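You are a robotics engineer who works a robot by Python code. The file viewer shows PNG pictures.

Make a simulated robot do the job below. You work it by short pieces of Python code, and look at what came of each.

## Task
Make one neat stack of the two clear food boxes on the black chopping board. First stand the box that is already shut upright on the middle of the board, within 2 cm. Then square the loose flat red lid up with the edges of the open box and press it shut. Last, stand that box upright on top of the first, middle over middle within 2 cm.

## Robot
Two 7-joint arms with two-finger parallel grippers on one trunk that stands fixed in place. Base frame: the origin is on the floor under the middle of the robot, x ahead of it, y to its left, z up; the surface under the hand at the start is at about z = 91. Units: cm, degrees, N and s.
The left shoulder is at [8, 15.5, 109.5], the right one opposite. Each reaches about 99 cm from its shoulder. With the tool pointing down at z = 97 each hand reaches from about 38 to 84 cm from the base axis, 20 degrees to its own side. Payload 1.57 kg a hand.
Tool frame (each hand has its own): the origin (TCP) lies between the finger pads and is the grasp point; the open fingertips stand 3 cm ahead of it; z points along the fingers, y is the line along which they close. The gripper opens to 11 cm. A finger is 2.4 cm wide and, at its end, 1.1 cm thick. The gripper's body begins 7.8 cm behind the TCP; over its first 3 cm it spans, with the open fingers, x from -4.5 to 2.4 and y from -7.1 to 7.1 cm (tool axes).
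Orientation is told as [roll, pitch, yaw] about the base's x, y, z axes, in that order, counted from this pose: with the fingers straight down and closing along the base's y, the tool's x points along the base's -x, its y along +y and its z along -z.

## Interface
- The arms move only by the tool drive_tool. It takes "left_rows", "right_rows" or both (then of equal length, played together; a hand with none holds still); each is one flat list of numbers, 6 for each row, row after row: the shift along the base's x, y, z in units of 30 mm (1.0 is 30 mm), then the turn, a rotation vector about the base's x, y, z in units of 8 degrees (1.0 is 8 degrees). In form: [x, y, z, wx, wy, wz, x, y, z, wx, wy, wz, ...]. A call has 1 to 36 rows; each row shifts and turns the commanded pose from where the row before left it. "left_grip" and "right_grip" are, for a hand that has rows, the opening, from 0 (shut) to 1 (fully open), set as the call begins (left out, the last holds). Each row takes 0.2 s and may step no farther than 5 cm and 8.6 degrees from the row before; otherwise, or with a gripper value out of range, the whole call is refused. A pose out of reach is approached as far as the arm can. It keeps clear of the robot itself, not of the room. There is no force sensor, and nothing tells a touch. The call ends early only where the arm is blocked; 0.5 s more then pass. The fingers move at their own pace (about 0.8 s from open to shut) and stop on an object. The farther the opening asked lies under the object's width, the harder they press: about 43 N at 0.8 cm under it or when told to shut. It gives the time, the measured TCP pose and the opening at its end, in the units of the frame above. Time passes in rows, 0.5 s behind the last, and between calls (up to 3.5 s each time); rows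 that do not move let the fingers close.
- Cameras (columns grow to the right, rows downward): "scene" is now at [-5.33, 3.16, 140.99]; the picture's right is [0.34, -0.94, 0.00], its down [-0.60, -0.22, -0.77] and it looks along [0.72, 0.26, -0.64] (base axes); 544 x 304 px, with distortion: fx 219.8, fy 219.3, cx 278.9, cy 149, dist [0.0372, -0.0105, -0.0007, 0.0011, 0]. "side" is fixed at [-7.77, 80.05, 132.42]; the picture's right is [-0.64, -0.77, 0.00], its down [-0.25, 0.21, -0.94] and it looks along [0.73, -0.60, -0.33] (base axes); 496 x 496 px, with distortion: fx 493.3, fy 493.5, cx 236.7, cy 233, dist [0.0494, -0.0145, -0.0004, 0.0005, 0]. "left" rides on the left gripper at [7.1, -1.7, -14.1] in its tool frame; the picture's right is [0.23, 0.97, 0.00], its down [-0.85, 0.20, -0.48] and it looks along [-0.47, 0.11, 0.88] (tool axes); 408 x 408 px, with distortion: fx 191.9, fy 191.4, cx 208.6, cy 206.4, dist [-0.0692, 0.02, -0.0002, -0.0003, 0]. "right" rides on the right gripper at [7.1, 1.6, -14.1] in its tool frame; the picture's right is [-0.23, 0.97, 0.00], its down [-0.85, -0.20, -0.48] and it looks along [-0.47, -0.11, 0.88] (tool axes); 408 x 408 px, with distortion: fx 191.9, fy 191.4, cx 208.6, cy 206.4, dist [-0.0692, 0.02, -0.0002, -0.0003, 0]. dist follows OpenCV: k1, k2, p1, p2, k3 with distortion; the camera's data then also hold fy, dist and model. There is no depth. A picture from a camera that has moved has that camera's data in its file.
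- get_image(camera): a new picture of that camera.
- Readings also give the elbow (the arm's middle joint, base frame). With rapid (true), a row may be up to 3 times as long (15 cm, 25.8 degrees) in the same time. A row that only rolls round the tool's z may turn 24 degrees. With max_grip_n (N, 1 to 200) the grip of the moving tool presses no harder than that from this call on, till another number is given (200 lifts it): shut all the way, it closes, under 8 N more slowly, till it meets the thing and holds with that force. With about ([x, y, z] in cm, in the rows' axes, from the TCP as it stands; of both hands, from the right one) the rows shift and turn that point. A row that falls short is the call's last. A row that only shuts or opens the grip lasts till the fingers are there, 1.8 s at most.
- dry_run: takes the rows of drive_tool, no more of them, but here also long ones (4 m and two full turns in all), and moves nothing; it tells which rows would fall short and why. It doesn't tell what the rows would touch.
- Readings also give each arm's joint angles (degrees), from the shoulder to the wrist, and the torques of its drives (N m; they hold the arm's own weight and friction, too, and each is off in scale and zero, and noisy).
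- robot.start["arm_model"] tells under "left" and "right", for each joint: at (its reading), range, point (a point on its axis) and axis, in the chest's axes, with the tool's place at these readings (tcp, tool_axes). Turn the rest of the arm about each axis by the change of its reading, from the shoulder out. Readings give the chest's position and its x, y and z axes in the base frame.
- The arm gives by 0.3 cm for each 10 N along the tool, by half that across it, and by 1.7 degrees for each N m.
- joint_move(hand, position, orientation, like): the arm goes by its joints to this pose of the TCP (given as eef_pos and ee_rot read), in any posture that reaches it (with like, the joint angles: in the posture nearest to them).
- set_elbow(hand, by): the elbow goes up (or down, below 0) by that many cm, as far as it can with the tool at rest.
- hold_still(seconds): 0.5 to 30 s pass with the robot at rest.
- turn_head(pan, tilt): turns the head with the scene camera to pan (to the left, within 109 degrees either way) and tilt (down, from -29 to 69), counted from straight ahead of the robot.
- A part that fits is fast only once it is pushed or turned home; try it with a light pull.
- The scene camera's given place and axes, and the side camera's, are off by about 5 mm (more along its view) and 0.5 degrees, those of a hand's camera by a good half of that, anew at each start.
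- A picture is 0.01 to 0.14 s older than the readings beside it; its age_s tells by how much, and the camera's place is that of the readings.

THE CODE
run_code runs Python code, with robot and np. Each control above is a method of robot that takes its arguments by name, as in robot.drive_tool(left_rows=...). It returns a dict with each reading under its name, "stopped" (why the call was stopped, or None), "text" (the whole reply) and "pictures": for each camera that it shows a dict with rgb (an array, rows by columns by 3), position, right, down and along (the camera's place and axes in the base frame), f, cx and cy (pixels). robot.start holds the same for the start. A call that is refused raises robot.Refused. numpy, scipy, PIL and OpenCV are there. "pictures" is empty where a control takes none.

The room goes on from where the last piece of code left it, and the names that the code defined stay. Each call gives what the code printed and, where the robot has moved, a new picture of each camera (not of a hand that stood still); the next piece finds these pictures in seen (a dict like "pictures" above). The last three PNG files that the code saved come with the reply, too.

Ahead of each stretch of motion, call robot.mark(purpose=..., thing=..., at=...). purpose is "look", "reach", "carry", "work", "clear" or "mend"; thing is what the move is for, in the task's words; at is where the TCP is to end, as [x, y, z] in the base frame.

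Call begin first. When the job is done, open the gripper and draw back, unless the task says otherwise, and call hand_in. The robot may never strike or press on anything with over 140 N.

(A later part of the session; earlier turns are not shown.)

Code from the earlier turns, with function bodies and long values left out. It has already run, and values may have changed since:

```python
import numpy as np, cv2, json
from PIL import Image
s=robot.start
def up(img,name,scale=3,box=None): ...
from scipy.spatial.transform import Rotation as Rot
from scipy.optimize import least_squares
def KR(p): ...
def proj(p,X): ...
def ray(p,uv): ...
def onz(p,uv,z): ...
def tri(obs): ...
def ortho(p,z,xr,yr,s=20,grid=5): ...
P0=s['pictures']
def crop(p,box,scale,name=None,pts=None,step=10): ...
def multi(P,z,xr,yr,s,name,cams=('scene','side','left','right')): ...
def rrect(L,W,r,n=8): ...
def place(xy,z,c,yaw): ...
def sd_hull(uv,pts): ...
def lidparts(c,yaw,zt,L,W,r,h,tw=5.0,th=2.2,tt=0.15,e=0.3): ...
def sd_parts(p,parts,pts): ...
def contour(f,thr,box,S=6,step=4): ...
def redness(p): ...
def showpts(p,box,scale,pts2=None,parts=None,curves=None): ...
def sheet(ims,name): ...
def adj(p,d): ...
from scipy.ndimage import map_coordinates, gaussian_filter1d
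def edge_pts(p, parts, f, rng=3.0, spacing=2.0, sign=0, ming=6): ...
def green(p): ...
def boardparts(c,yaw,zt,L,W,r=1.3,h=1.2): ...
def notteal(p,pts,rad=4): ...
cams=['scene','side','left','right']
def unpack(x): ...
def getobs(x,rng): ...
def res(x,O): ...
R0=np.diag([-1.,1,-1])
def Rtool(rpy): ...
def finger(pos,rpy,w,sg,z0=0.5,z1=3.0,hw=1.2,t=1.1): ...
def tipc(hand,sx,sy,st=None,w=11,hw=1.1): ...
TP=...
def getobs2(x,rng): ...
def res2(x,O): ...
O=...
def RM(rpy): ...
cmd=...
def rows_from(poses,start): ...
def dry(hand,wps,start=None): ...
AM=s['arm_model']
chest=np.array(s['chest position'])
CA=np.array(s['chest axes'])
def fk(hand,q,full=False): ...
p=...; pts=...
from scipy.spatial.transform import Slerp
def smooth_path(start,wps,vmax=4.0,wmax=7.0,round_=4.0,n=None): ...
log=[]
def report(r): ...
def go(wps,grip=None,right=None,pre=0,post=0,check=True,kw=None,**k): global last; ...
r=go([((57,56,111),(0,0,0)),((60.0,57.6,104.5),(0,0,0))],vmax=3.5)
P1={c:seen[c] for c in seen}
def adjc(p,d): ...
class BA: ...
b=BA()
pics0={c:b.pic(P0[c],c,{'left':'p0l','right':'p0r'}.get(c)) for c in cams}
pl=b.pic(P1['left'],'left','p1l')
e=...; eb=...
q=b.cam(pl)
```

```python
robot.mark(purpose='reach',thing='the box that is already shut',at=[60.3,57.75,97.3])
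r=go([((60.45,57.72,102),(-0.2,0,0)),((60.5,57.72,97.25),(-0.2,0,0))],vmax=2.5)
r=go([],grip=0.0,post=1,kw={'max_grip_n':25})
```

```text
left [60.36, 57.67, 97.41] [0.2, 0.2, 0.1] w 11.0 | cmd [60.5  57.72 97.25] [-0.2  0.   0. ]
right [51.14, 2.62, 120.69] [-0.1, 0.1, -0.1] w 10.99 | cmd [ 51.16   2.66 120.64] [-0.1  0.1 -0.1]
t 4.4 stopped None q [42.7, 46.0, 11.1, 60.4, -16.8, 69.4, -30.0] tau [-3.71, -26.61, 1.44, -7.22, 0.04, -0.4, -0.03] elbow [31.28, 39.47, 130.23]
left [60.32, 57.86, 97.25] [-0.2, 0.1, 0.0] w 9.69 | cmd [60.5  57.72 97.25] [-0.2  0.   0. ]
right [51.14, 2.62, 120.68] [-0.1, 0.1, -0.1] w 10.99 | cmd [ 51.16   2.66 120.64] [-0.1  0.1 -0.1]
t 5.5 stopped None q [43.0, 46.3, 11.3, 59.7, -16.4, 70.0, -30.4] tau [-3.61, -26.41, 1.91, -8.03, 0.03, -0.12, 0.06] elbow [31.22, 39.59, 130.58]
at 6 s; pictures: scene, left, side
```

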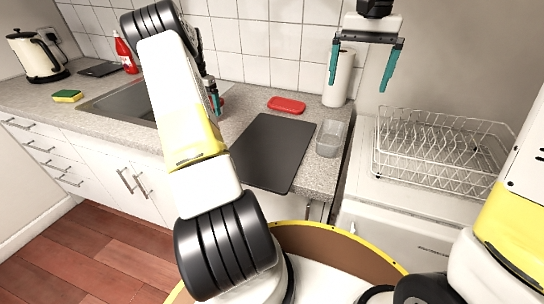

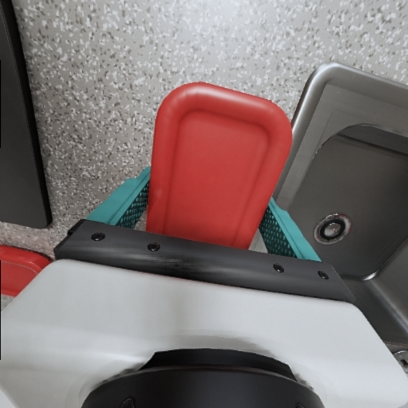

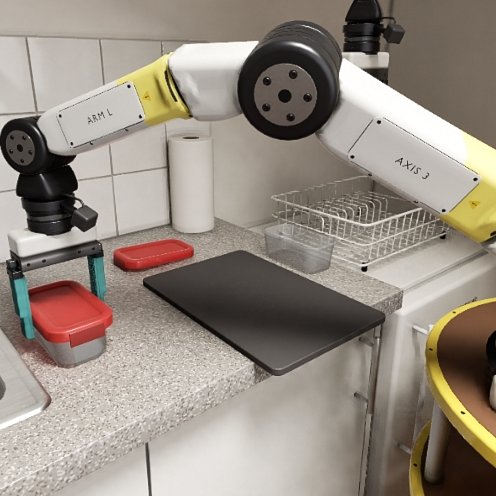

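```python
P2={c:seen[c] for c in seen}; S2=last
robot.mark(purpose='carry',thing='the box that is already shut',at=[52.1,26.45,98.5])
o=(-0.1,0,-0.5)
p1=smooth_path(cmd['left'],[((60.3,57.5,104),(-0.2,0,0)),((52.3,26.6,104.5),o),((52.25,26.4,99.2),o)],vmax=3.8)
p1+=[(np.array([52.25,26.4,z]),RM(o)) for z in (98.8,98.55,98.45)]
def play(poses,grip=None,right=None,kw=None,check=True):
    global last
    a={'left_rows':rows_from(poses,cmd['left'])}
    if right:
        rp=smooth_path(cmd['right'],right,n=len(poses)); a['right_rows']=rows_from(rp,cmd['right'])
    if check:
        t=robot.dry_run(**a)['text']
        if 'every row is in reach' not in t: print('NOT RUN:',t); return None
    if grip is not None: a['left_grip']=grip
    a.update(kw or {})
    r=robot.drive_tool(**a)
    cmd['left']=poses[-1]
    if right: cmd['right']=rp[-1]
    last=r; log.append(r); report(r)
    if r['stopped']: print(r['text'])
    return r
print(len(p1))
r=play(p1)
```

```text
17
left [52.06, 26.28, 98.51] [-0.1, 0.0, -0.4] w 9.69 | cmd [52.25 26.4  98.45] [-0.1  0.  -0.5]
right [51.16, 2.62, 120.63] [-0.1, 0.1, -0.1] w 10.99 | cmd [ 51.16   2.66 120.64] [-0.1  0.1 -0.1]
t 9.1 stopped None q [23.4, 19.4, 14.9, 114.0, -19.2, 47.0, 3.3] tau [-2.74, -16.24, 2.17, -7.0, 0.05, -0.22, -0.06] elbow [23.44, 26.85, 143.86]
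at 9 s; pictures: scene, left, side
```

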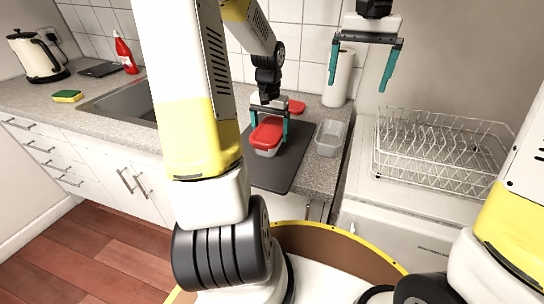

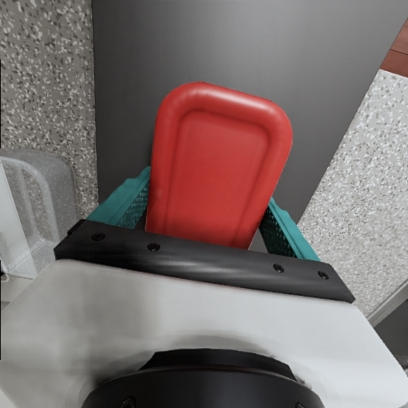

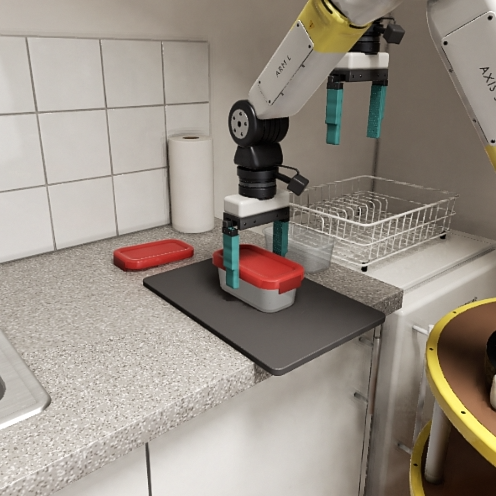

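```python
P3={c:seen[c] for c in seen}; S3=last
g=robot.get_image(camera='right'); print(g.keys()); P3['right']=g['pictures']['right']
b.add('lid2',[16.2,9.3,2.6,1.62,4.8,2.5],[1,1,.4,.3,.4,.4])
b.models['L']=lambda v:lidparts(v['Lp'][:2],v['Lp'][2],v['zc'][0]+v['Lp'][3],*v['lid2'])
for n in ('p0l','p0r','p1l'): b.pri[n]=(np.zeros(6),np.array([.09]*3+[.1]*3))
q=b.cam(pl); e=edge_pts(q,b.models['L'](b.val),green(q),4,2,1,8); e=e[e[:,0]<42]
b.edges.append((pl,'L',e,0.8))
b.solve(); b.show(); b.errs()
sheet([showpts(b.cam(pl),(0,190,90,280),6,e,b.models['L'](b.val)),showpts(b.cam(pics0['side']),(105,228,200,280),8,None,b.models['L'](b.val))],'a.png')
def lidgrasp(c,yaw,th,z=94.6,back=0):
    R=RM((0,-th,yaw)); u=np.array([np.cos(np.radians(yaw)),np.sin(np.radians(yaw)),0]); tz=R.as_matrix()@R0[:,2]
    return np.array([c[0],c[1],z])-u*2.25*np.sin(np.radians(th))-back*tz,R
Lp=b.val['Lp']
for th in (18,22,26):
    G=lidgrasp(Lp,Lp[2],th); H=lidgrasp(Lp,Lp[2],th,back=6)
    print(th,G[0].round(2),H[0].round(2),np.linalg.norm(G[0]-24.3*G[1].as_matrix()@R0[:,2]-[7.9,15.56,109.47]).round(2),np.linalg.norm(H[0]-24.3*G[1].as_matrix()@R0[:,2]-[7.9,15.56,109.47]).round(2))
up(P3['right']['rgb'],'b.png',2.5)
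```

```text
dict_keys(['stopped', 'text', 'taken', 'pictures'])
c_scene [-0.08  0.02  0.67 -0.    0.66  0.04] +- [0.4  0.35 0.43 0.24 0.3  0.36]
c_side [-0.04  0.03  0.26 -0.18 -0.04  0.11] +- [0.24 0.16 0.21 0.12 0.16 0.1 ]
c_left [ 0.41  0.27 -0.12  0.55 -0.61  0.08] +- [0.08 0.09 0.09 0.27 0.2  0.16]
c_right [-0.2   0.27 -0.19  0.26  0.21  0.38] +- [0.08 0.08 0.1  0.24 0.21 0.19]
zc [91.02] +- [0.12]
board [52.11 26.48 -0.88 38.45 25.12  1.3 ] +- [0.12 0.09 0.18 0.14 0.09 0.09]
lid [16.64  9.7   2.77  1.6   5.04  2.55] +- [0.12 0.06 0.07 0.09 0.1  0.08]
A [60.41 57.79 -0.24 97.78] +- [0.12 0.08 0.21 0.12]
Lp [81.22 30.02 84.52  2.22] +- [0.3  0.19 0.94 0.17]
p0l [ 0.1   0.25 -0.01  0.01  0.06 -0.01] +- [0.1  0.12 0.08 0.1  0.11 0.09]
p0r [ 0.01  0.07 -0.02  0.01  0.03  0.03] +- [0.09 0.12 0.09 0.1  0.1  0.1 ]
p1l [-0.03 -0.03 -0.07  0.01 -0.1   0.  ] +- [0.08 0.08 0.09 0.1  0.14 0.09]
lid2 [16.07  9.57  2.54  1.61  4.83  2.33] +- [0.21 0.24 0.29 0.13 0.39 0.27]
scene None B 28 0.16 | side None B 70 0.09 | left p0l B 37 0.33 | right p0r B 57 0.33 | side None A 65 0.14 | left p0l A 40 0.16 | side None L 41 0.39 | scene None L 19 0.09 | left p1l A 101 0.15 | left p1l B 21 0.21 | left p1l L 38 0.17 | 
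[('left', [0.2, -0.2]), ('left', [0.2, 0.1]), ('left', [-0.1, 0.5]), ('left', [-0.4, -0.5]), ('right', [-0.1, -0.1]), ('right', [0.1, -0.1]), ('right', [-0.4, 0.3]), ('right', [0.3, -0.4]), ('side', [0.2, -0.3]), ('side', [-1.1, -0.2]), ('side', [-0.9, -0.4]), ('side', [-0.1, -0.2]), ('side', [0.0, 0.1]), ('side', [0.5, -0.4])]
18 [81.16 29.33 94.6 ] [ 80.98  27.48 100.31] 73.28 73.83
22 [81.14 29.18 94.6 ] [ 80.93  26.95 100.16] 72.92 73.4
26 [81.13 29.04 94.6 ] [80.88 26.42 99.99] 72.6 73.01
at 9 s; pictures: a.png, b.png
```

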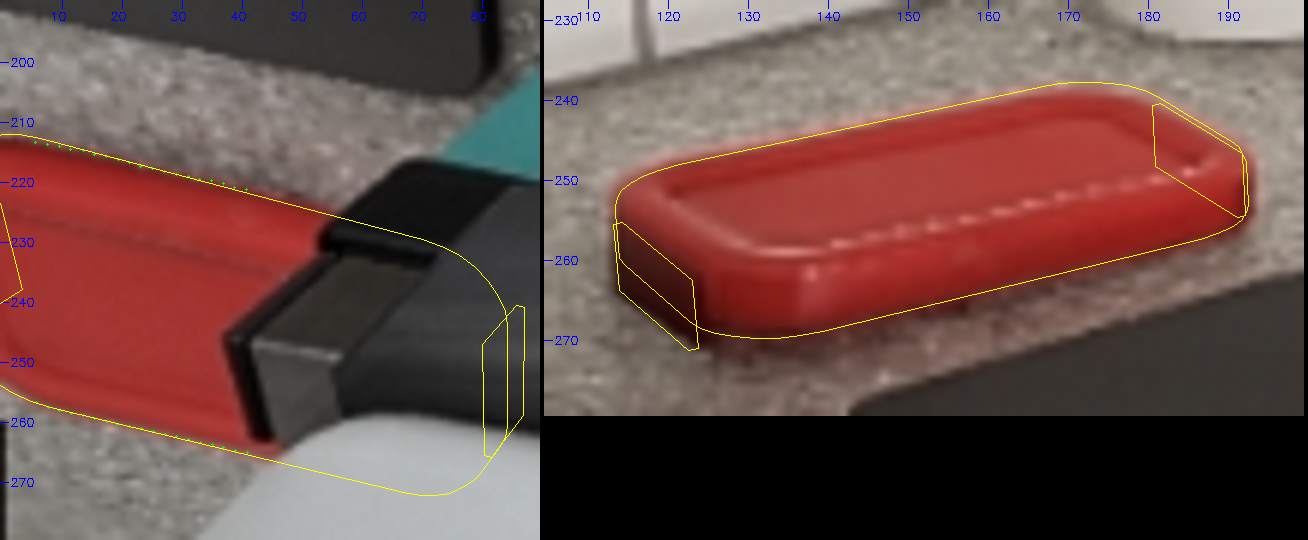

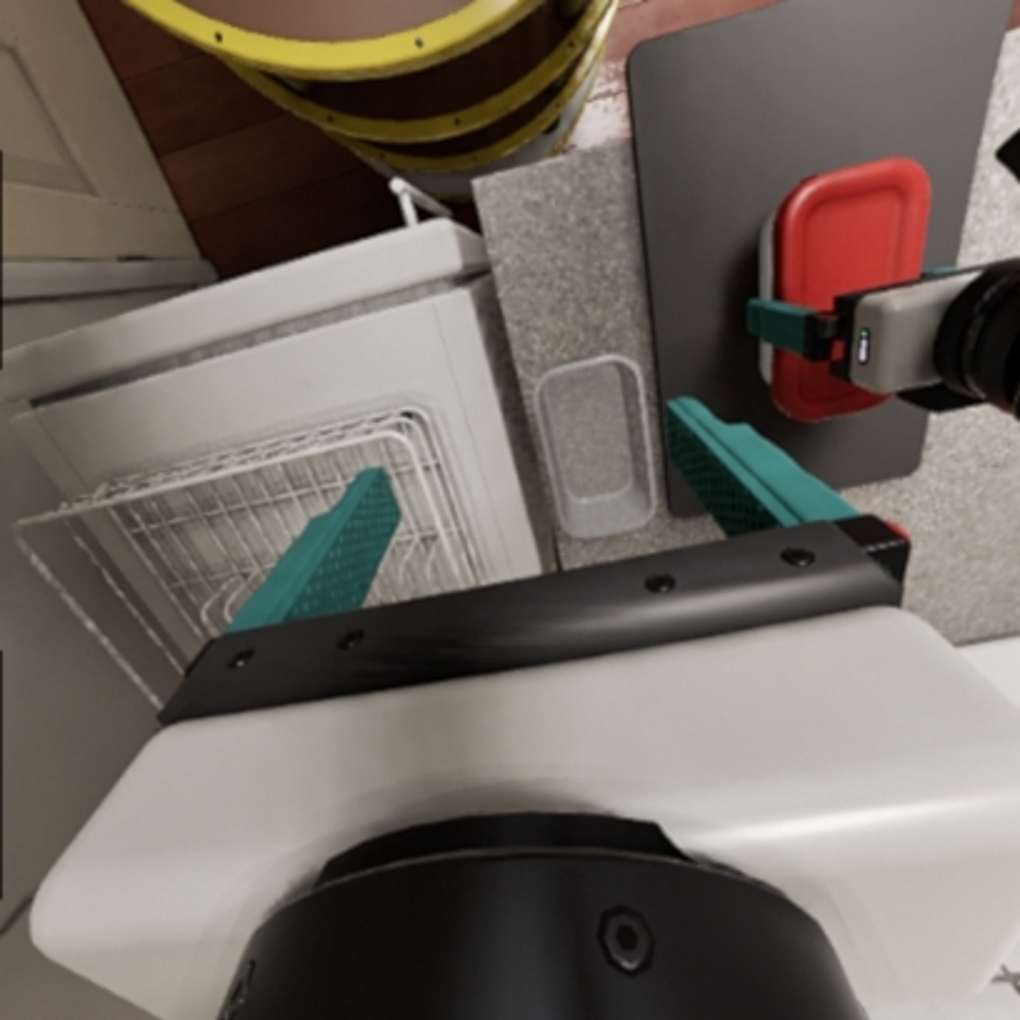

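```python
TH=22
H=lidgrasp(Lp,84,TH,back=6)
path=smooth_path(cmd['left'],[((52.3,26.4,106.5),(0,0,0)),((68,26.7,106),(0,-13,46)),(H[0]+[-1.5,-0.6,2.0],H[1]),(H[0],H[1])],vmax=4.2,wmax=7.8,round_=3.5)
RT=[((50,-20,120.6),(0,0,0))]
print(len(path), robot.dry_run(left_rows=rows_from(path,cmd['left']),right_rows=rows_from(smooth_path(cmd['right'],RT,n=len(path)),cmd['right']))['text'])
for p,R in path[:7]: print(p.round(1),R.as_euler('xyz',degrees=True).round(1))
ok='every row' in robot.dry_run(left_rows=rows_from(path,cmd['left']))['text']
if ok:
    robot.mark(purpose='clear',thing='the box that is already shut',at=[52.2,26.4,98.5])
    r=go([],grip=1.0,post=1)
    if r['left_width']>10.8:
        robot.mark(purpose='reach',thing='the loose flat red lid',at=[81.1,29.2,94.6])
        r=play(path,right=RT)
```

```text
16 every row is in reach
[52.3 26.4 99.5] [-0.1  0.  -0.4]
[ 52.3  26.4 102.6] [-0.   0.  -0.2]
[ 52.9  26.4 105.7] [ 0.2 -0.5  1.7]
[ 55.   26.5 106.4] [ 0.7 -2.1  7.8]
[ 57.5  26.5 106.3] [ 1.2 -4.3 15.2]
[ 60.   26.5 106.3] [ 1.3 -6.4 22.5]
[ 62.6  26.6 106.2] [ 1.2 -8.6 29.9]
left [52.06, 26.43, 98.33] [-0.1, 0.1, -0.4] w 11.0 | cmd [52.25 26.4  98.45] [-0.1  0.  -0.5]
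right [51.17, 2.62, 120.62] [-0.1, 0.1, -0.1] w 10.99 | cmd [ 51.16   2.66 120.64] [-0.1  0.1 -0.1]
t 9.9 stopped None q [23.5, 19.6, 14.9, 113.9, -19.1, 47.0, 3.2] tau [-3.56, -16.9, 1.78, -6.4, 0.02, -0.29, 0.06] elbow [23.59, 26.99, 143.73]
left [80.7, 26.81, 100.23] [0.2, -21.9, 84.2] w 11.0 | cmd [ 80.9   26.95 100.16] [  0. -22.  84.]
right [50.08, -20.21, 120.56] [-0.1, 0.1, 0.0] w 10.99 | cmd [ 50.  -20.  120.6] [0. 0. 0.]
t 14.2 stopped None q [-1.9, 62.0, -6.5, 36.6, -25.7, 79.5, 87.2] tau [-5.34, -28.34, -0.06, -8.19, -0.44, -0.28, -0.03] elbow [44.38, 17.05, 124.28]
at 14 s; pictures: scene, right, left, side
```

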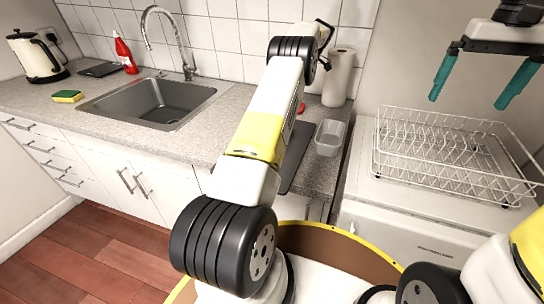

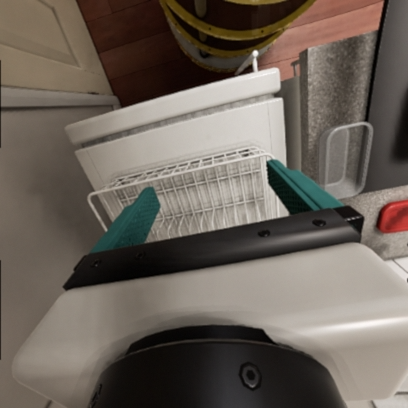

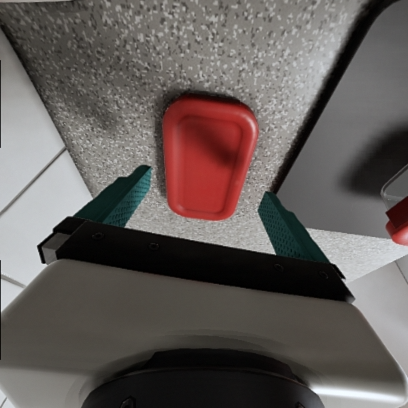

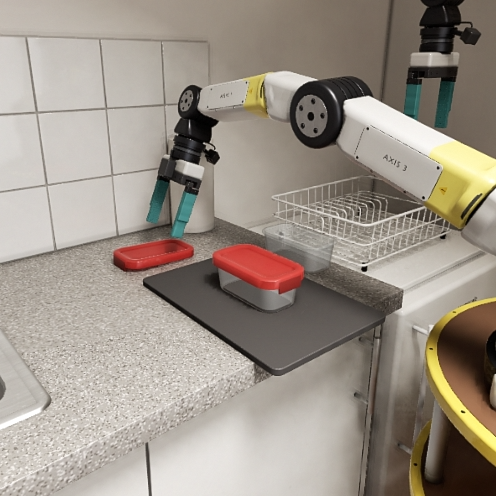

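```python
P4={c:seen[c] for c in seen}; S4=last
pl4=b.pic(P4['left'],'left','p4l'); b.pri['p4l']=(np.zeros(6),np.array([.09]*3+[.1]*3))
q=b.cam(pl4)
e4=contour(redness(q),52,(150,80,275,232))
sheet([showpts(q,(150,80,275,232),6,e4[::2],b.models['L'](b.val)),crop(P4['side'],(105,170,230,280),6)],'a.png')
```

```text
at 14 s; pictures: a.png
```

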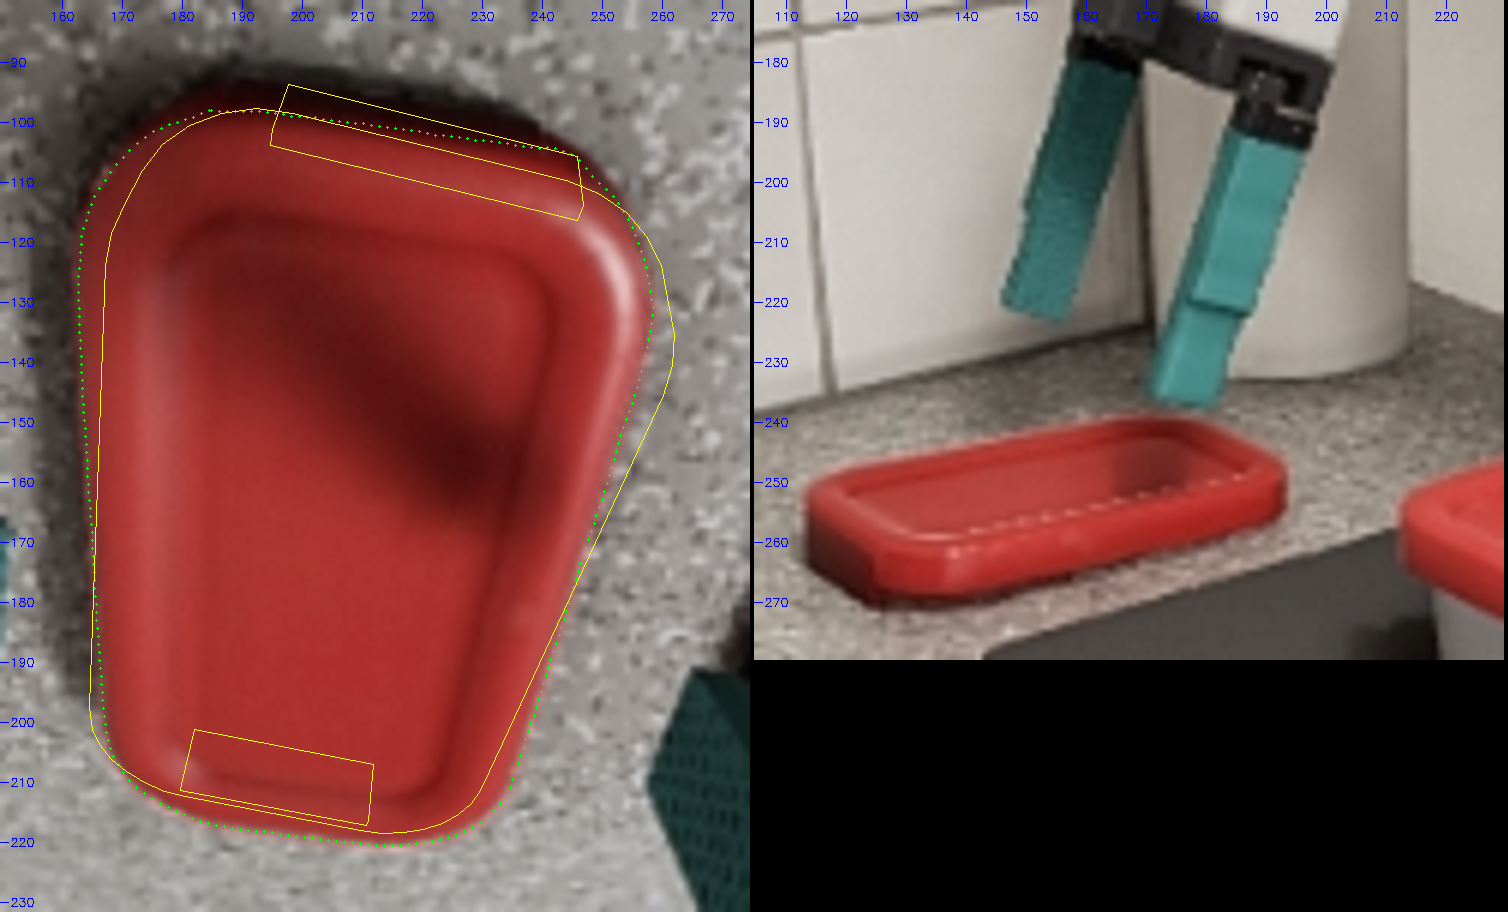

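```python
b.edges=[x_ for x_ in b.edges if not(x_[1]=='L' and x_[0][1] in('side','scene'))]
e4b=e4[e4[:,1]>113][::3]
b.edges.append((pl4,'L',e4b,0.8))
b.edges.append((pl4,'L',np.array([[194,93.6],[205,95.2],[217,97],[228,98.6],[238,100.3]]),1.2))
eS=contour(redness(P4['side']),58,(105,232,200,280)); eS=np.vstack([eS[~((eS[:,0]<127)&(eS[:,1]>254))][::6],[[113.3,258],[113.3,263],[118,267],[123.5,270.5]]])
b.edges.append(((P4['side'],'side',None),'L',eS,1.0))
b.edges.append((pics0['scene'],'L',O[('L','scene')][::2],1.0))
b.pts+=[((P4['side'],'side',None),tipc('left',-1,-1,S4),np.array((146.3,219.3)),1.0),((P4['side'],'side',None),tipc('left',1,-1,S4),np.array((156.3,223.5)),1.0)]
b.solve(nfev=25)
q=b.cam(pl4); eb=notteal(q,edge_pts(q,b.models['B'](b.val),green(q),4,5,1,8),2); eb=eb[(eb[:,1]>200)&(eb[:,0]>300)&(eb[:,0]<380)]
b.show(); b.errs()
sheet([showpts(q,(150,80,275,232),6,e4b,b.models['L'](b.val)),showpts(b.cam((P4['side'],'side',None)),(105,170,230,280),6,eS,b.models['L'](b.val)+[finger(S4['left_eef_pos'],S4['left_ee_rot'],11,g) for g in(1,-1)])],'a.png')
Image.fromarray(showpts(q,(0,0,408,408),3,eb,b.models['B'](b.val))).save('b.png')
```

```text
c_scene [ 0.   -0.04  0.58 -0.04  0.62 -0.11] +- [0.39 0.36 0.42 0.25 0.28 0.37]
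c_side [-0.08  0.05  0.28 -0.16 -0.02  0.08] +- [0.21 0.16 0.19 0.11 0.14 0.09]
c_left [ 0.51  0.35 -0.02  0.82 -0.85 -0.03] +- [0.08 0.08 0.08 0.22 0.22 0.15]
c_right [-0.2   0.27 -0.2   0.25  0.19  0.4 ] +- [0.08 0.08 0.1  0.23 0.2  0.19]
zc [91.03] +- [0.11]
board [52.16 26.44 -0.92 38.5  25.15  1.3 ] +- [0.09 0.08 0.16 0.12 0.09 0.09]
lid [16.59  9.67  2.75  1.63  5.03  2.58] +- [0.11 0.06 0.07 0.08 0.1  0.08]
A [60.42 57.78 -0.22 97.78] +- [0.11 0.08 0.21 0.12]
Lp [81.18 30.04 89.18  2.22] +- [0.12 0.12 0.28 0.14]
p0l [ 0.11  0.34  0.03 -0.03  0.15  0.01] +- [0.11 0.12 0.08 0.1  0.18 0.09]
p0r [-0.02  0.1  -0.03  0.    0.01  0.03] +- [0.09 0.14 0.09 0.1  0.1  0.1 ]
p1l [-0.01 -0.01 -0.09 -0.03 -0.14 -0.09] +- [0.07 0.07 0.1  0.1  0.17 0.12]
lid2 [16.78  9.57  2.85  1.63  4.68  1.96] +- [0.17 0.08 0.11 0.09 0.39 0.19]
p4l [ 0.07 -0.06  0.06  0.15  0.03  0.05] +- [0.1  0.1  0.11 0.2  0.1  0.12]
scene None B 28 0.14 | side None B 70 0.09 | left p0l B 37 0.24 | right p0r B 57 0.35 | side None A 65 0.13 | left p0l A 40 0.18 | left p1l A 101 0.15 | left p1l B 21 0.29 | left p1l L 38 0.21 | left p4l L 130 0.23 | left p4l L 5 0.06 | side None L 44 0.9 | scene None L 19 0.36 | 
[('left', [-0.1, -0.4]), ('left', [-0.1, 0.1]), ('left', [0.1, 0.6]), ('left', [-0.3, -0.2]), ('right', [-0.0, -0.1]), ('right', [0.2, -0.1]), ('right', [-0.4, 0.3]), ('right', [0.3, -0.4]), ('side', [0.3, -0.4]), ('side', [-1.1, -0.2]), ('side', [-0.8, -0.4]), ('side', [-0.1, 0.0]), ('side', [0.1, 0.3]), ('side', [0.6, -0.3]), ('side', [0.3, 2.6]), ('side', [-1.1, 0.3])]
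at 14 s; pictures: a.png, b.png
```

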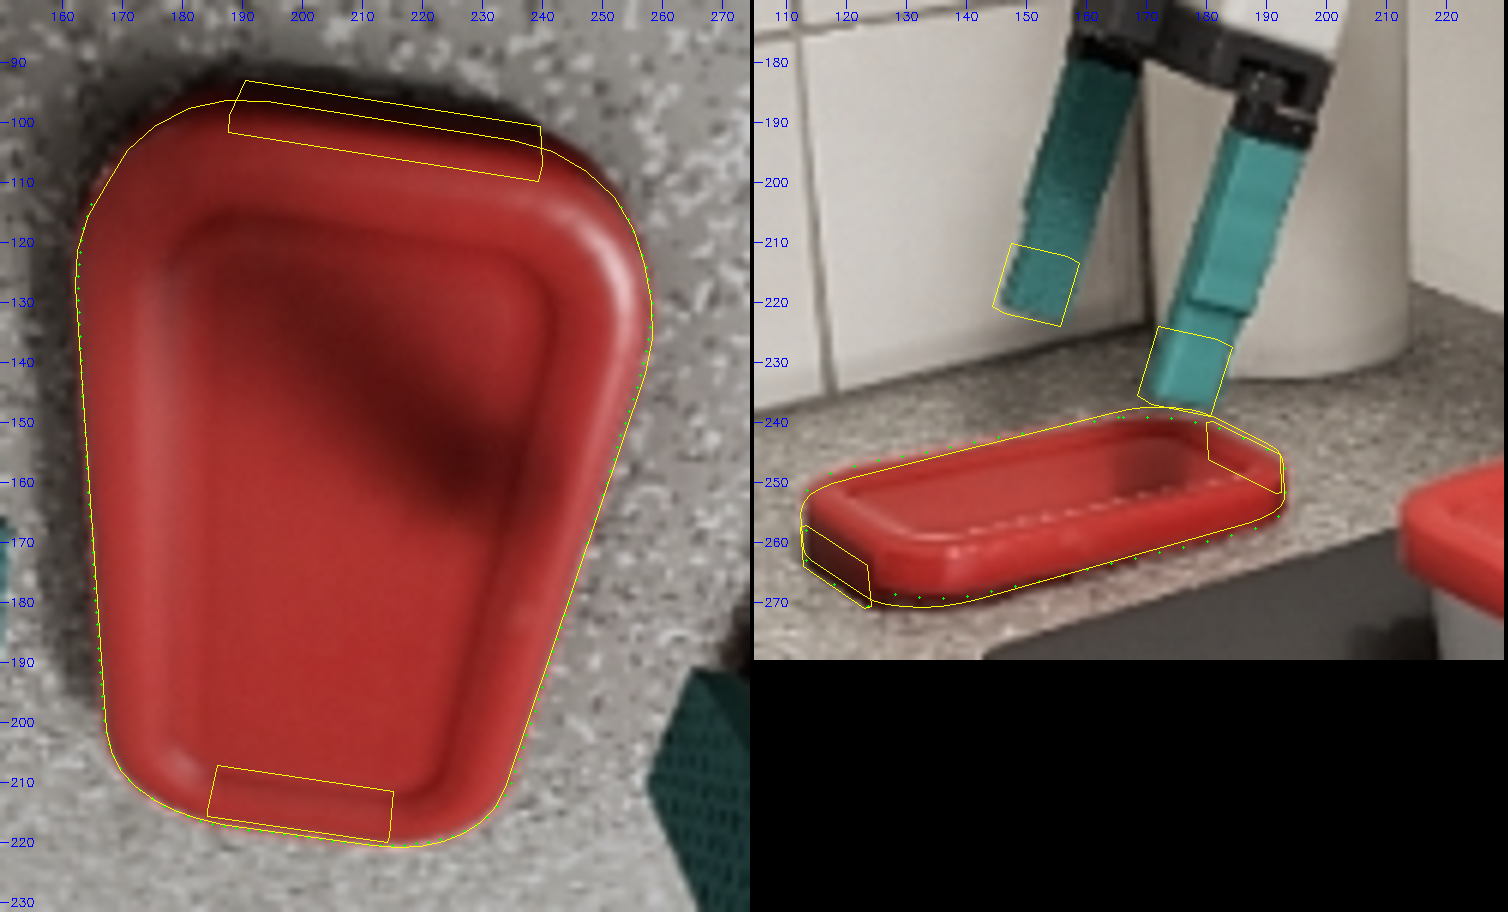

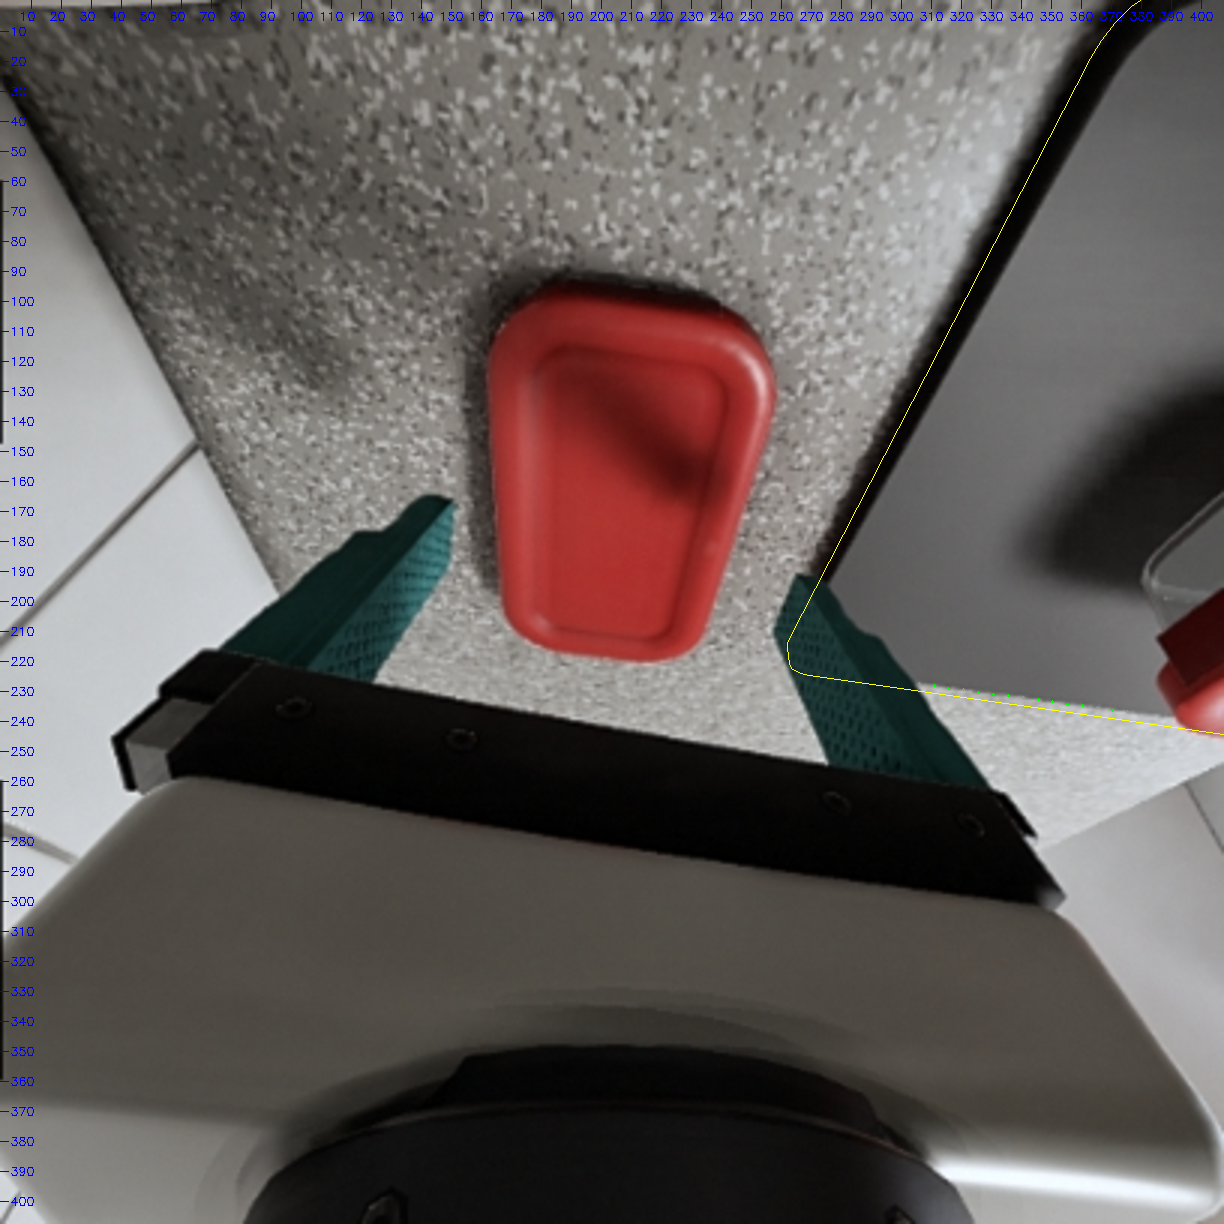

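```python
def lid6(pose,dims):
    # pose: x,y,yaw,ztop,pitch,roll
    R=RM((pose[5],pose[4],pose[2])).as_matrix(); c=np.array([pose[0],pose[1],pose[3]])
    return [q@R.T+c for q in lidparts((0,0),0,0,*dims)]
b.add('Lt',[0,0],[5,5])
b.models['L']=lambda v:lid6([*v['Lp'][:3],v['zc'][0]+v['Lp'][3],*v['Lt']],v['lid2'])
# board: far edge of its top (dark against bright) and the upper edge of its near side face
q=b.cam(pl4); G=green(q)
eb1=[]
for u in range(315,385,8):
    k=np.arange(220,245,0.1); pr=map_coordinates(G,[k,np.full(len(k),u)],order=1); d=gaussian_filter1d(pr,6,order=1); eb1.append((u,k[d.argmax()]))
eb2=[]
for v_ in range(30,180,12):
    u0=np.interp(v_,[20,190],[366,274]); k=np.arange(u0-6,u0+12,0.1); pr=map_coordinates(G,[np.full(len(k),v_),k],order=1); d=gaussian_filter1d(pr,6,order=1); eb2.append((k[d.argmax()],v_))
eb1=np.array(eb1);eb2=np.array(eb2)
b.models['Btop']=lambda v:[place(rrect(v['board'][3]-.2,v['board'][4]-.2,1.3),v['zc'][0]+v['board'][5],v['board'][:2],v['board'][2])]
b.edges+=[(pl4,'B',eb1,0.8),(pl4,'Btop',eb2,1.2)]
b.solve(nfev=25); b.show(); b.errs()
q=b.cam(pl4)
sheet([showpts(q,(150,80,275,232),6,e4b,b.models['L'](b.val)),showpts(b.cam((P4['side'],'side',None)),(105,170,230,280),6,eS,b.models['L'](b.val)+[finger(S4['left_eef_pos'],S4['left_ee_rot'],11,g) for g in(1,-1)])],'a.png')
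Image.fromarray(showpts(q,(250,0,408,260),5,np.vstack([eb1,eb2]),b.models['B'](b.val)+b.models['Btop'](b.val))).save('b.png')
```

```text
c_scene [ 0.01  0.1   0.64  0.05  0.58 -0.06] +- [0.38 0.36 0.43 0.25 0.28 0.35]
c_side [ 0.01 -0.01  0.24 -0.22 -0.09  0.19] +- [0.21 0.15 0.18 0.11 0.13 0.09]
c_left [ 0.38  0.2  -0.14  0.32 -0.54  0.16] +- [0.07 0.07 0.09 0.18 0.18 0.13]
c_right [-0.18  0.26 -0.18  0.23  0.14  0.4 ] +- [0.08 0.08 0.1  0.22 0.19 0.18]
zc [90.97] +- [0.09]
board [52.15 26.48 -0.94 38.5  25.13  1.29] +- [0.08 0.07 0.15 0.1  0.08 0.09]
lid [16.69  9.72  2.78  1.58  5.05  2.54] +- [0.11 0.06 0.07 0.08 0.1  0.08]
A [60.45 57.81 -0.26 97.77] +- [0.1  0.07 0.2  0.11]
Lp [81.21 30.04 89.61  2.28] +- [0.09 0.09 0.25 0.11]
p0l [ 0.08  0.21 -0.03  0.03  0.05 -0.03] +- [0.09 0.11 0.08 0.1  0.11 0.09]
p0r [ 0.01  0.06 -0.02  0.01  0.03  0.03] +- [0.08 0.11 0.09 0.1  0.1  0.1 ]
p1l [-0.02 -0.03 -0.07  0.   -0.11 -0.  ] +- [0.07 0.07 0.09 0.09 0.14 0.09]
lid2 [16.51  9.7   2.79  1.63  4.78  2.17] +- [0.17 0.07 0.11 0.12 0.38 0.19]
p4l [-0.01 -0.01  0.01 -0.02  0.01  0.05] +- [0.08 0.07 0.09 0.1  0.1  0.11]
Lt [-2.82 -0.22] +- [0.34 0.67]
scene None B 28 0.15 | side None B 70 0.09 | left p0l B 37 0.39 | right p0r B 57 0.31 | side None A 65 0.15 | left p0l A 40 0.14 | left p1l A 101 0.15 | left p1l B 21 0.2 | left p1l L 38 0.19 | left p4l L 130 0.14 | left p4l L 5 0.48 | side None L 44 0.38 | scene None L 19 0.17 | left p4l B 9 0.2 | left p4l Btop 13 0.1 | 
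[('left', [0.2, -0.2]), ('left', [0.3, 0.1]), ('left', [-0.2, 0.4]), ('left', [-0.5, -0.7]), ('right', [-0.1, -0.0]), ('right', [0.1, -0.1]), ('right', [-0.4, 0.3]), ('right', [0.3, -0.4]), ('side', [0.2, -0.2]), ('side', [-1.2, -0.2]), ('side', [-0.9, -0.3]), ('side', [-0.1, -0.5]), ('side', [0.0, -0.2]), ('side', [0.5, -0.7]), ('side', [0.5, 2.5]), ('side', [-0.9, 0.1])]
at 14 s; pictures: a.png, b.png
```

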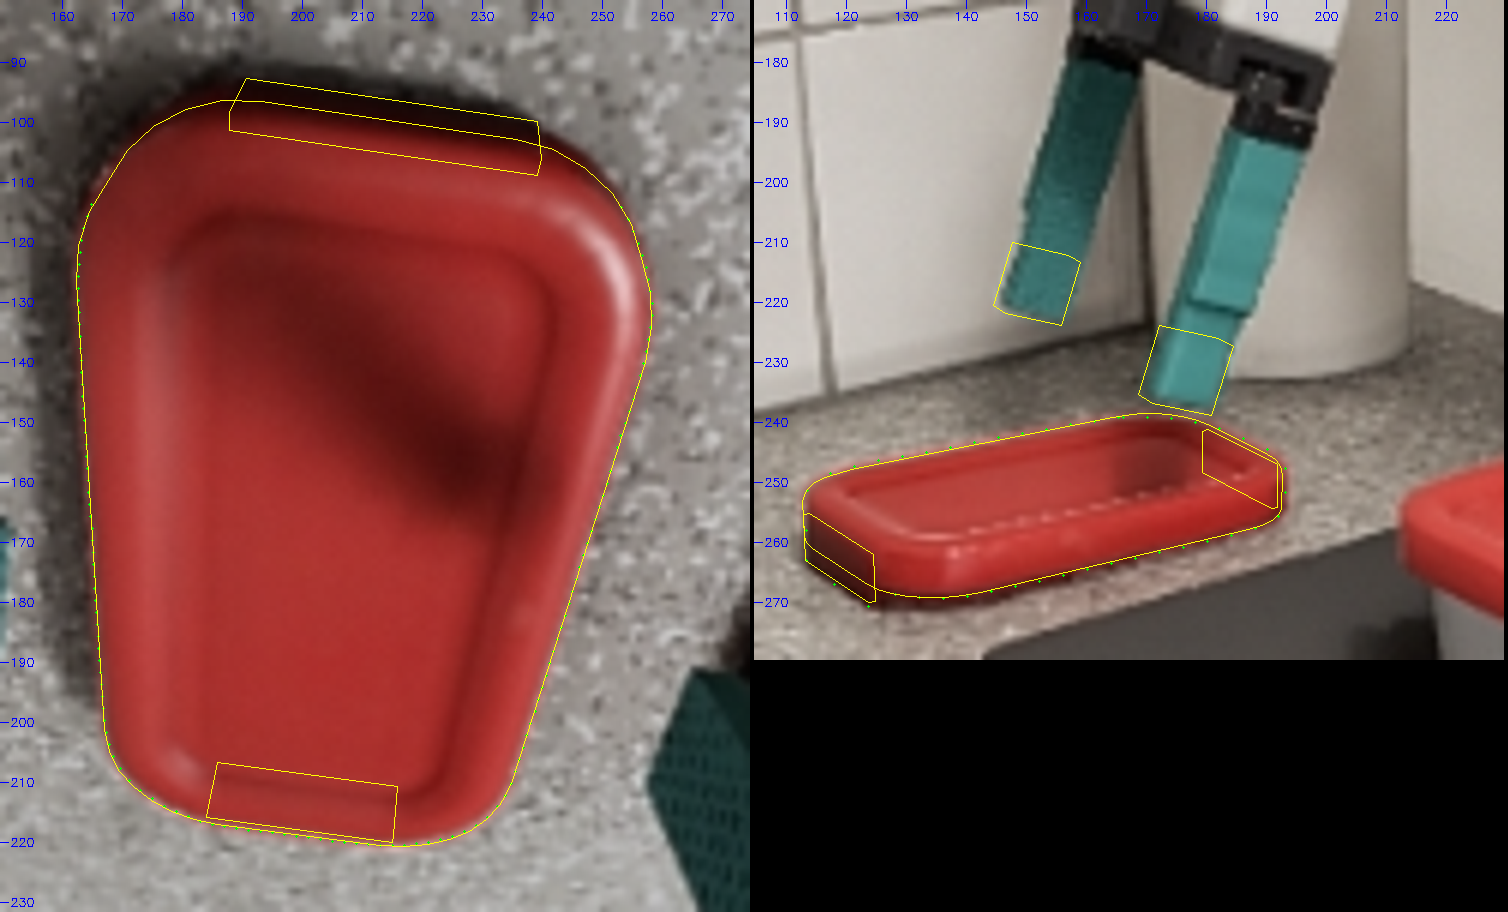

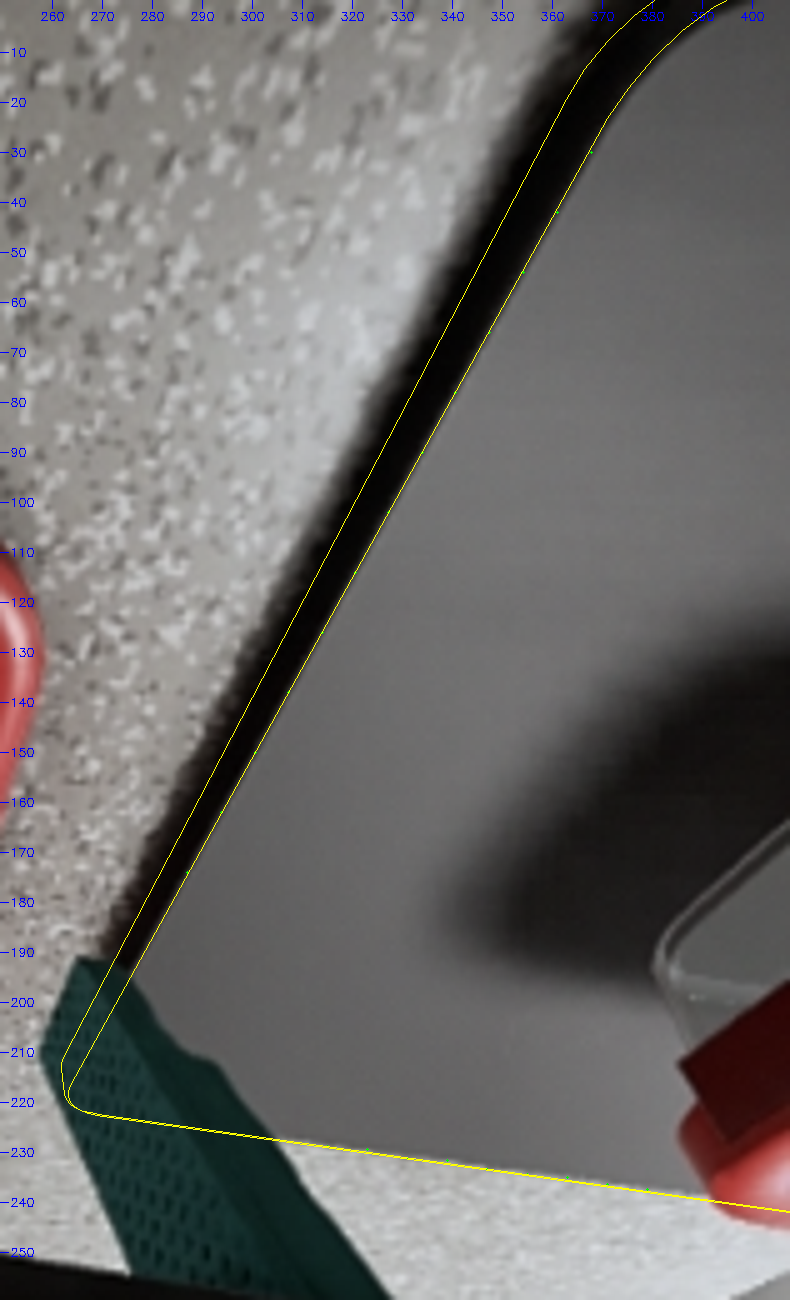

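```python
def gam(p,g=0.5):
    q=dict(p); q['rgb']=(255*(p['rgb']/255.)**g).astype(np.uint8); return q
def avg(c,n=6):
    ps=[robot.get_image(camera=c)['pictures'][c] for _ in range(n)]
    q=dict(ps[-1]); q['rgb']=np.mean([p['rgb'] for p in ps],0).round().astype(np.uint8); return q
La=avg('left'); Ra=avg('right'); Sa=avg('side')
sheet([crop(gam(La,.45),(155,80,270,140),9),crop(gam(La,.6),(365,160,408,255),7)],'a.png')
sheet([crop(gam(Sa,.6),(105,232,200,280),9),crop(gam(Ra,.7),(365,190,408,245),9)],'b.png')
sheet([crop(gam(Sa,.8),(200,215,345,320),10)],'c.png')
```

```text
at 14 s; pictures: a.png, b.png, c.png
```

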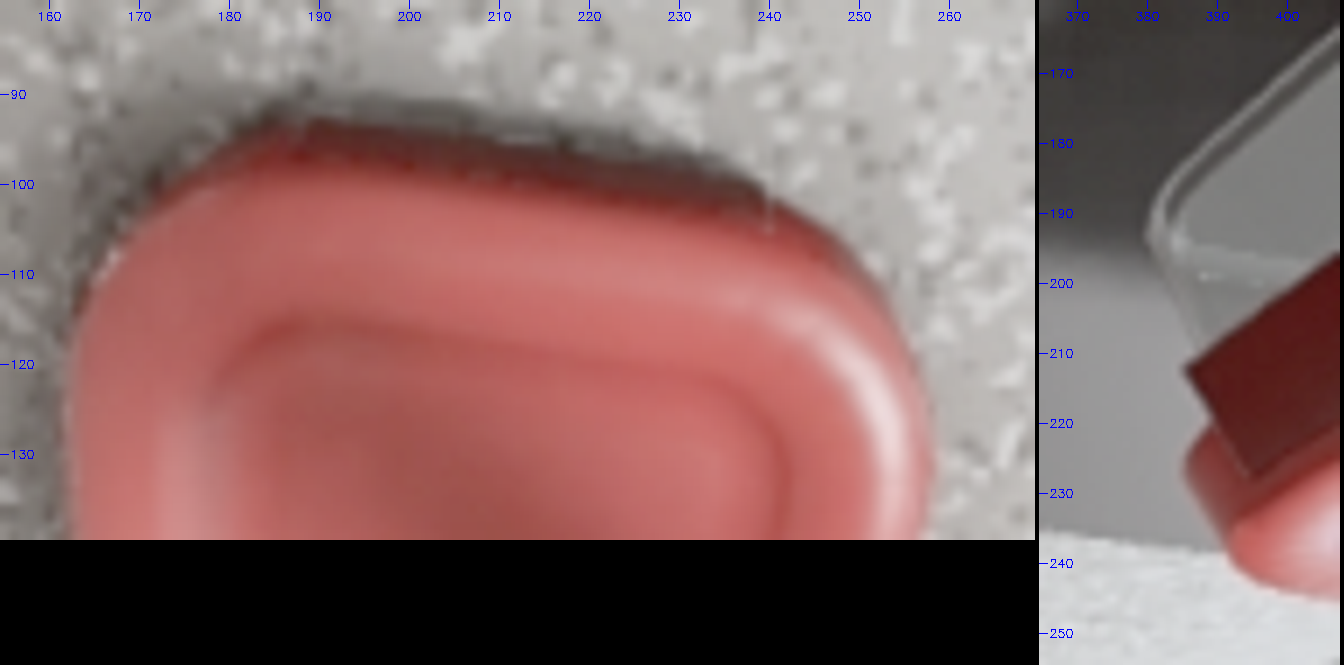

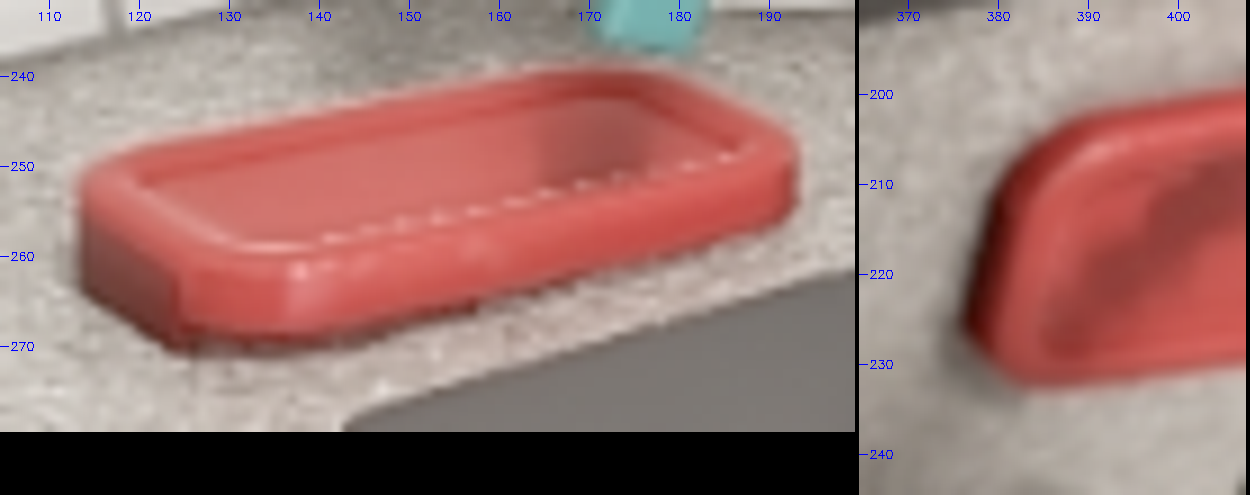

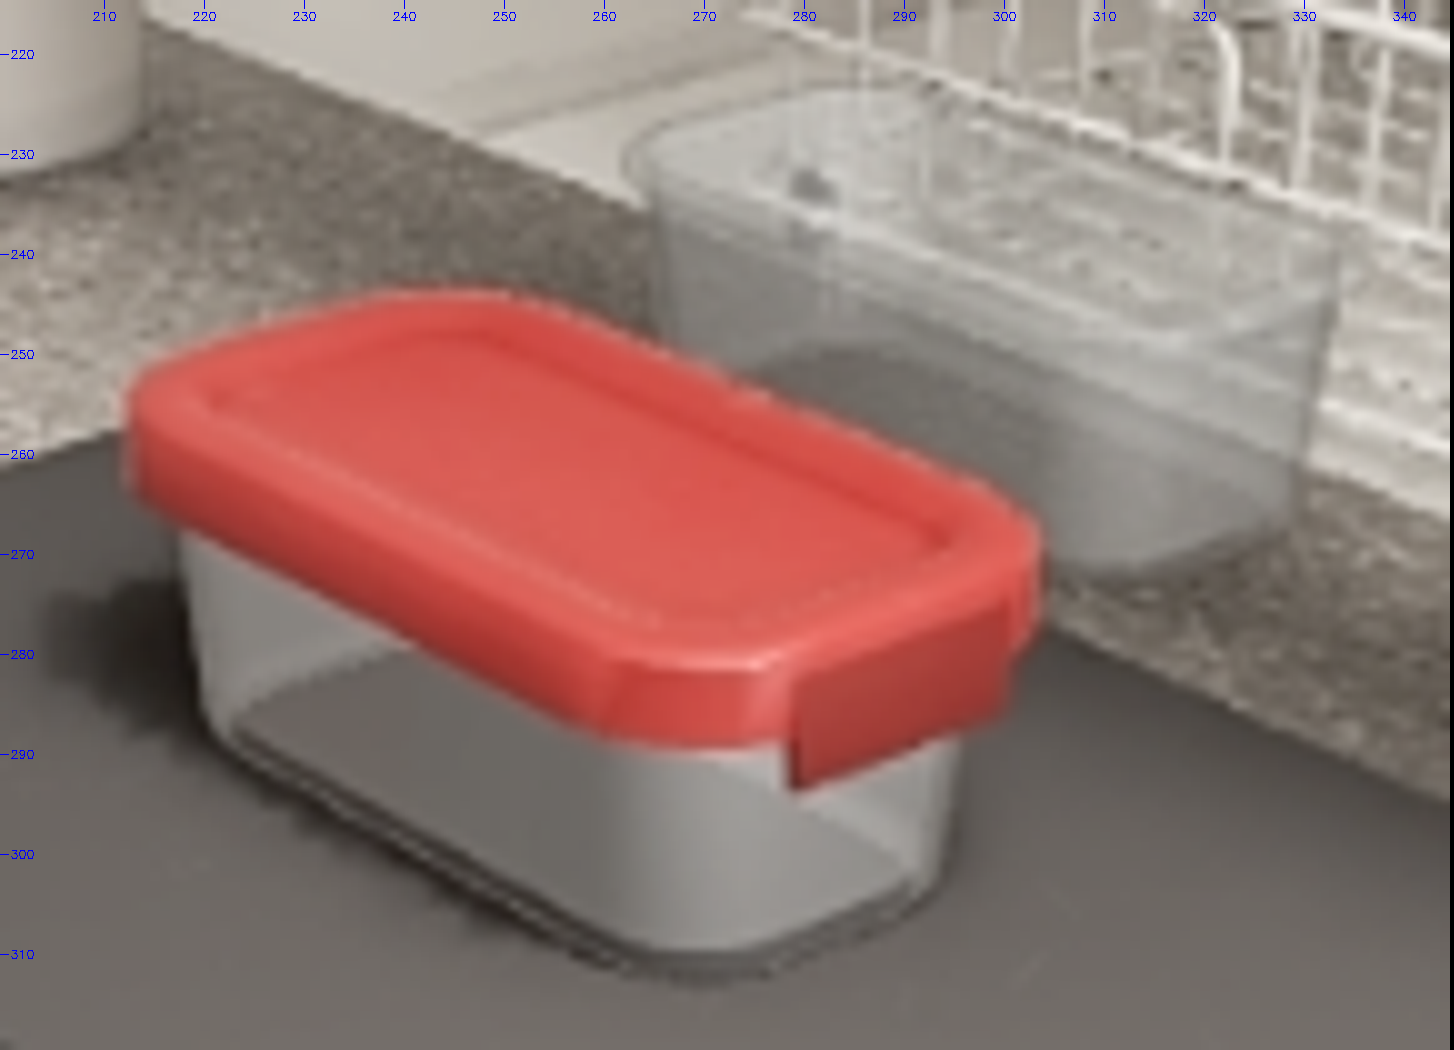

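```python
OFF=np.array([0.2,0.1,-0.05])
Lp=b.val['Lp'].copy()
G=lidgrasp(Lp,89.5,TH,z=94.55); Hm=lidgrasp(Lp,89.5,TH,z=94.55,back=3.0)
robot.mark(purpose='reach',thing='the loose flat red lid',at=[float(a) for a in G[0].round(1)])
path=[(cmd['left'][0]*0.7+0.3*(Hm[0]+OFF),RM((0,-22,86))),(cmd['left'][0]*0.3+0.7*(Hm[0]+OFF)+[0.1,0,0],RM((0,-22,88.6))),(Hm[0]+OFF,G[1])]
path+=[(lidgrasp(Lp,89.5,TH,z=94.55,back=k)[0]+OFF,G[1]) for k in (1.9,0.9,0.25,0)]
r=play(path)
```

```text
left [81.31, 29.19, 94.49] [0.3, -22.0, 89.8] w 11.0 | cmd [81.4 29.3 94.5] [  0.  -22.   89.5]
right [50.08, -20.21, 120.55] [-0.1, 0.1, -0.1] w 10.99 | cmd [ 50.  -20.  120.6] [0. 0. 0.]
t 15.8 stopped None q [0.6, 68.8, -7.5, 31.1, -24.6, 79.2, 91.0] tau [-5.11, -29.34, -0.61, -8.17, -0.5, -0.24, 0.01] elbow [46.02, 18.32, 119.78]
at 16 s; pictures: scene, left, side
```

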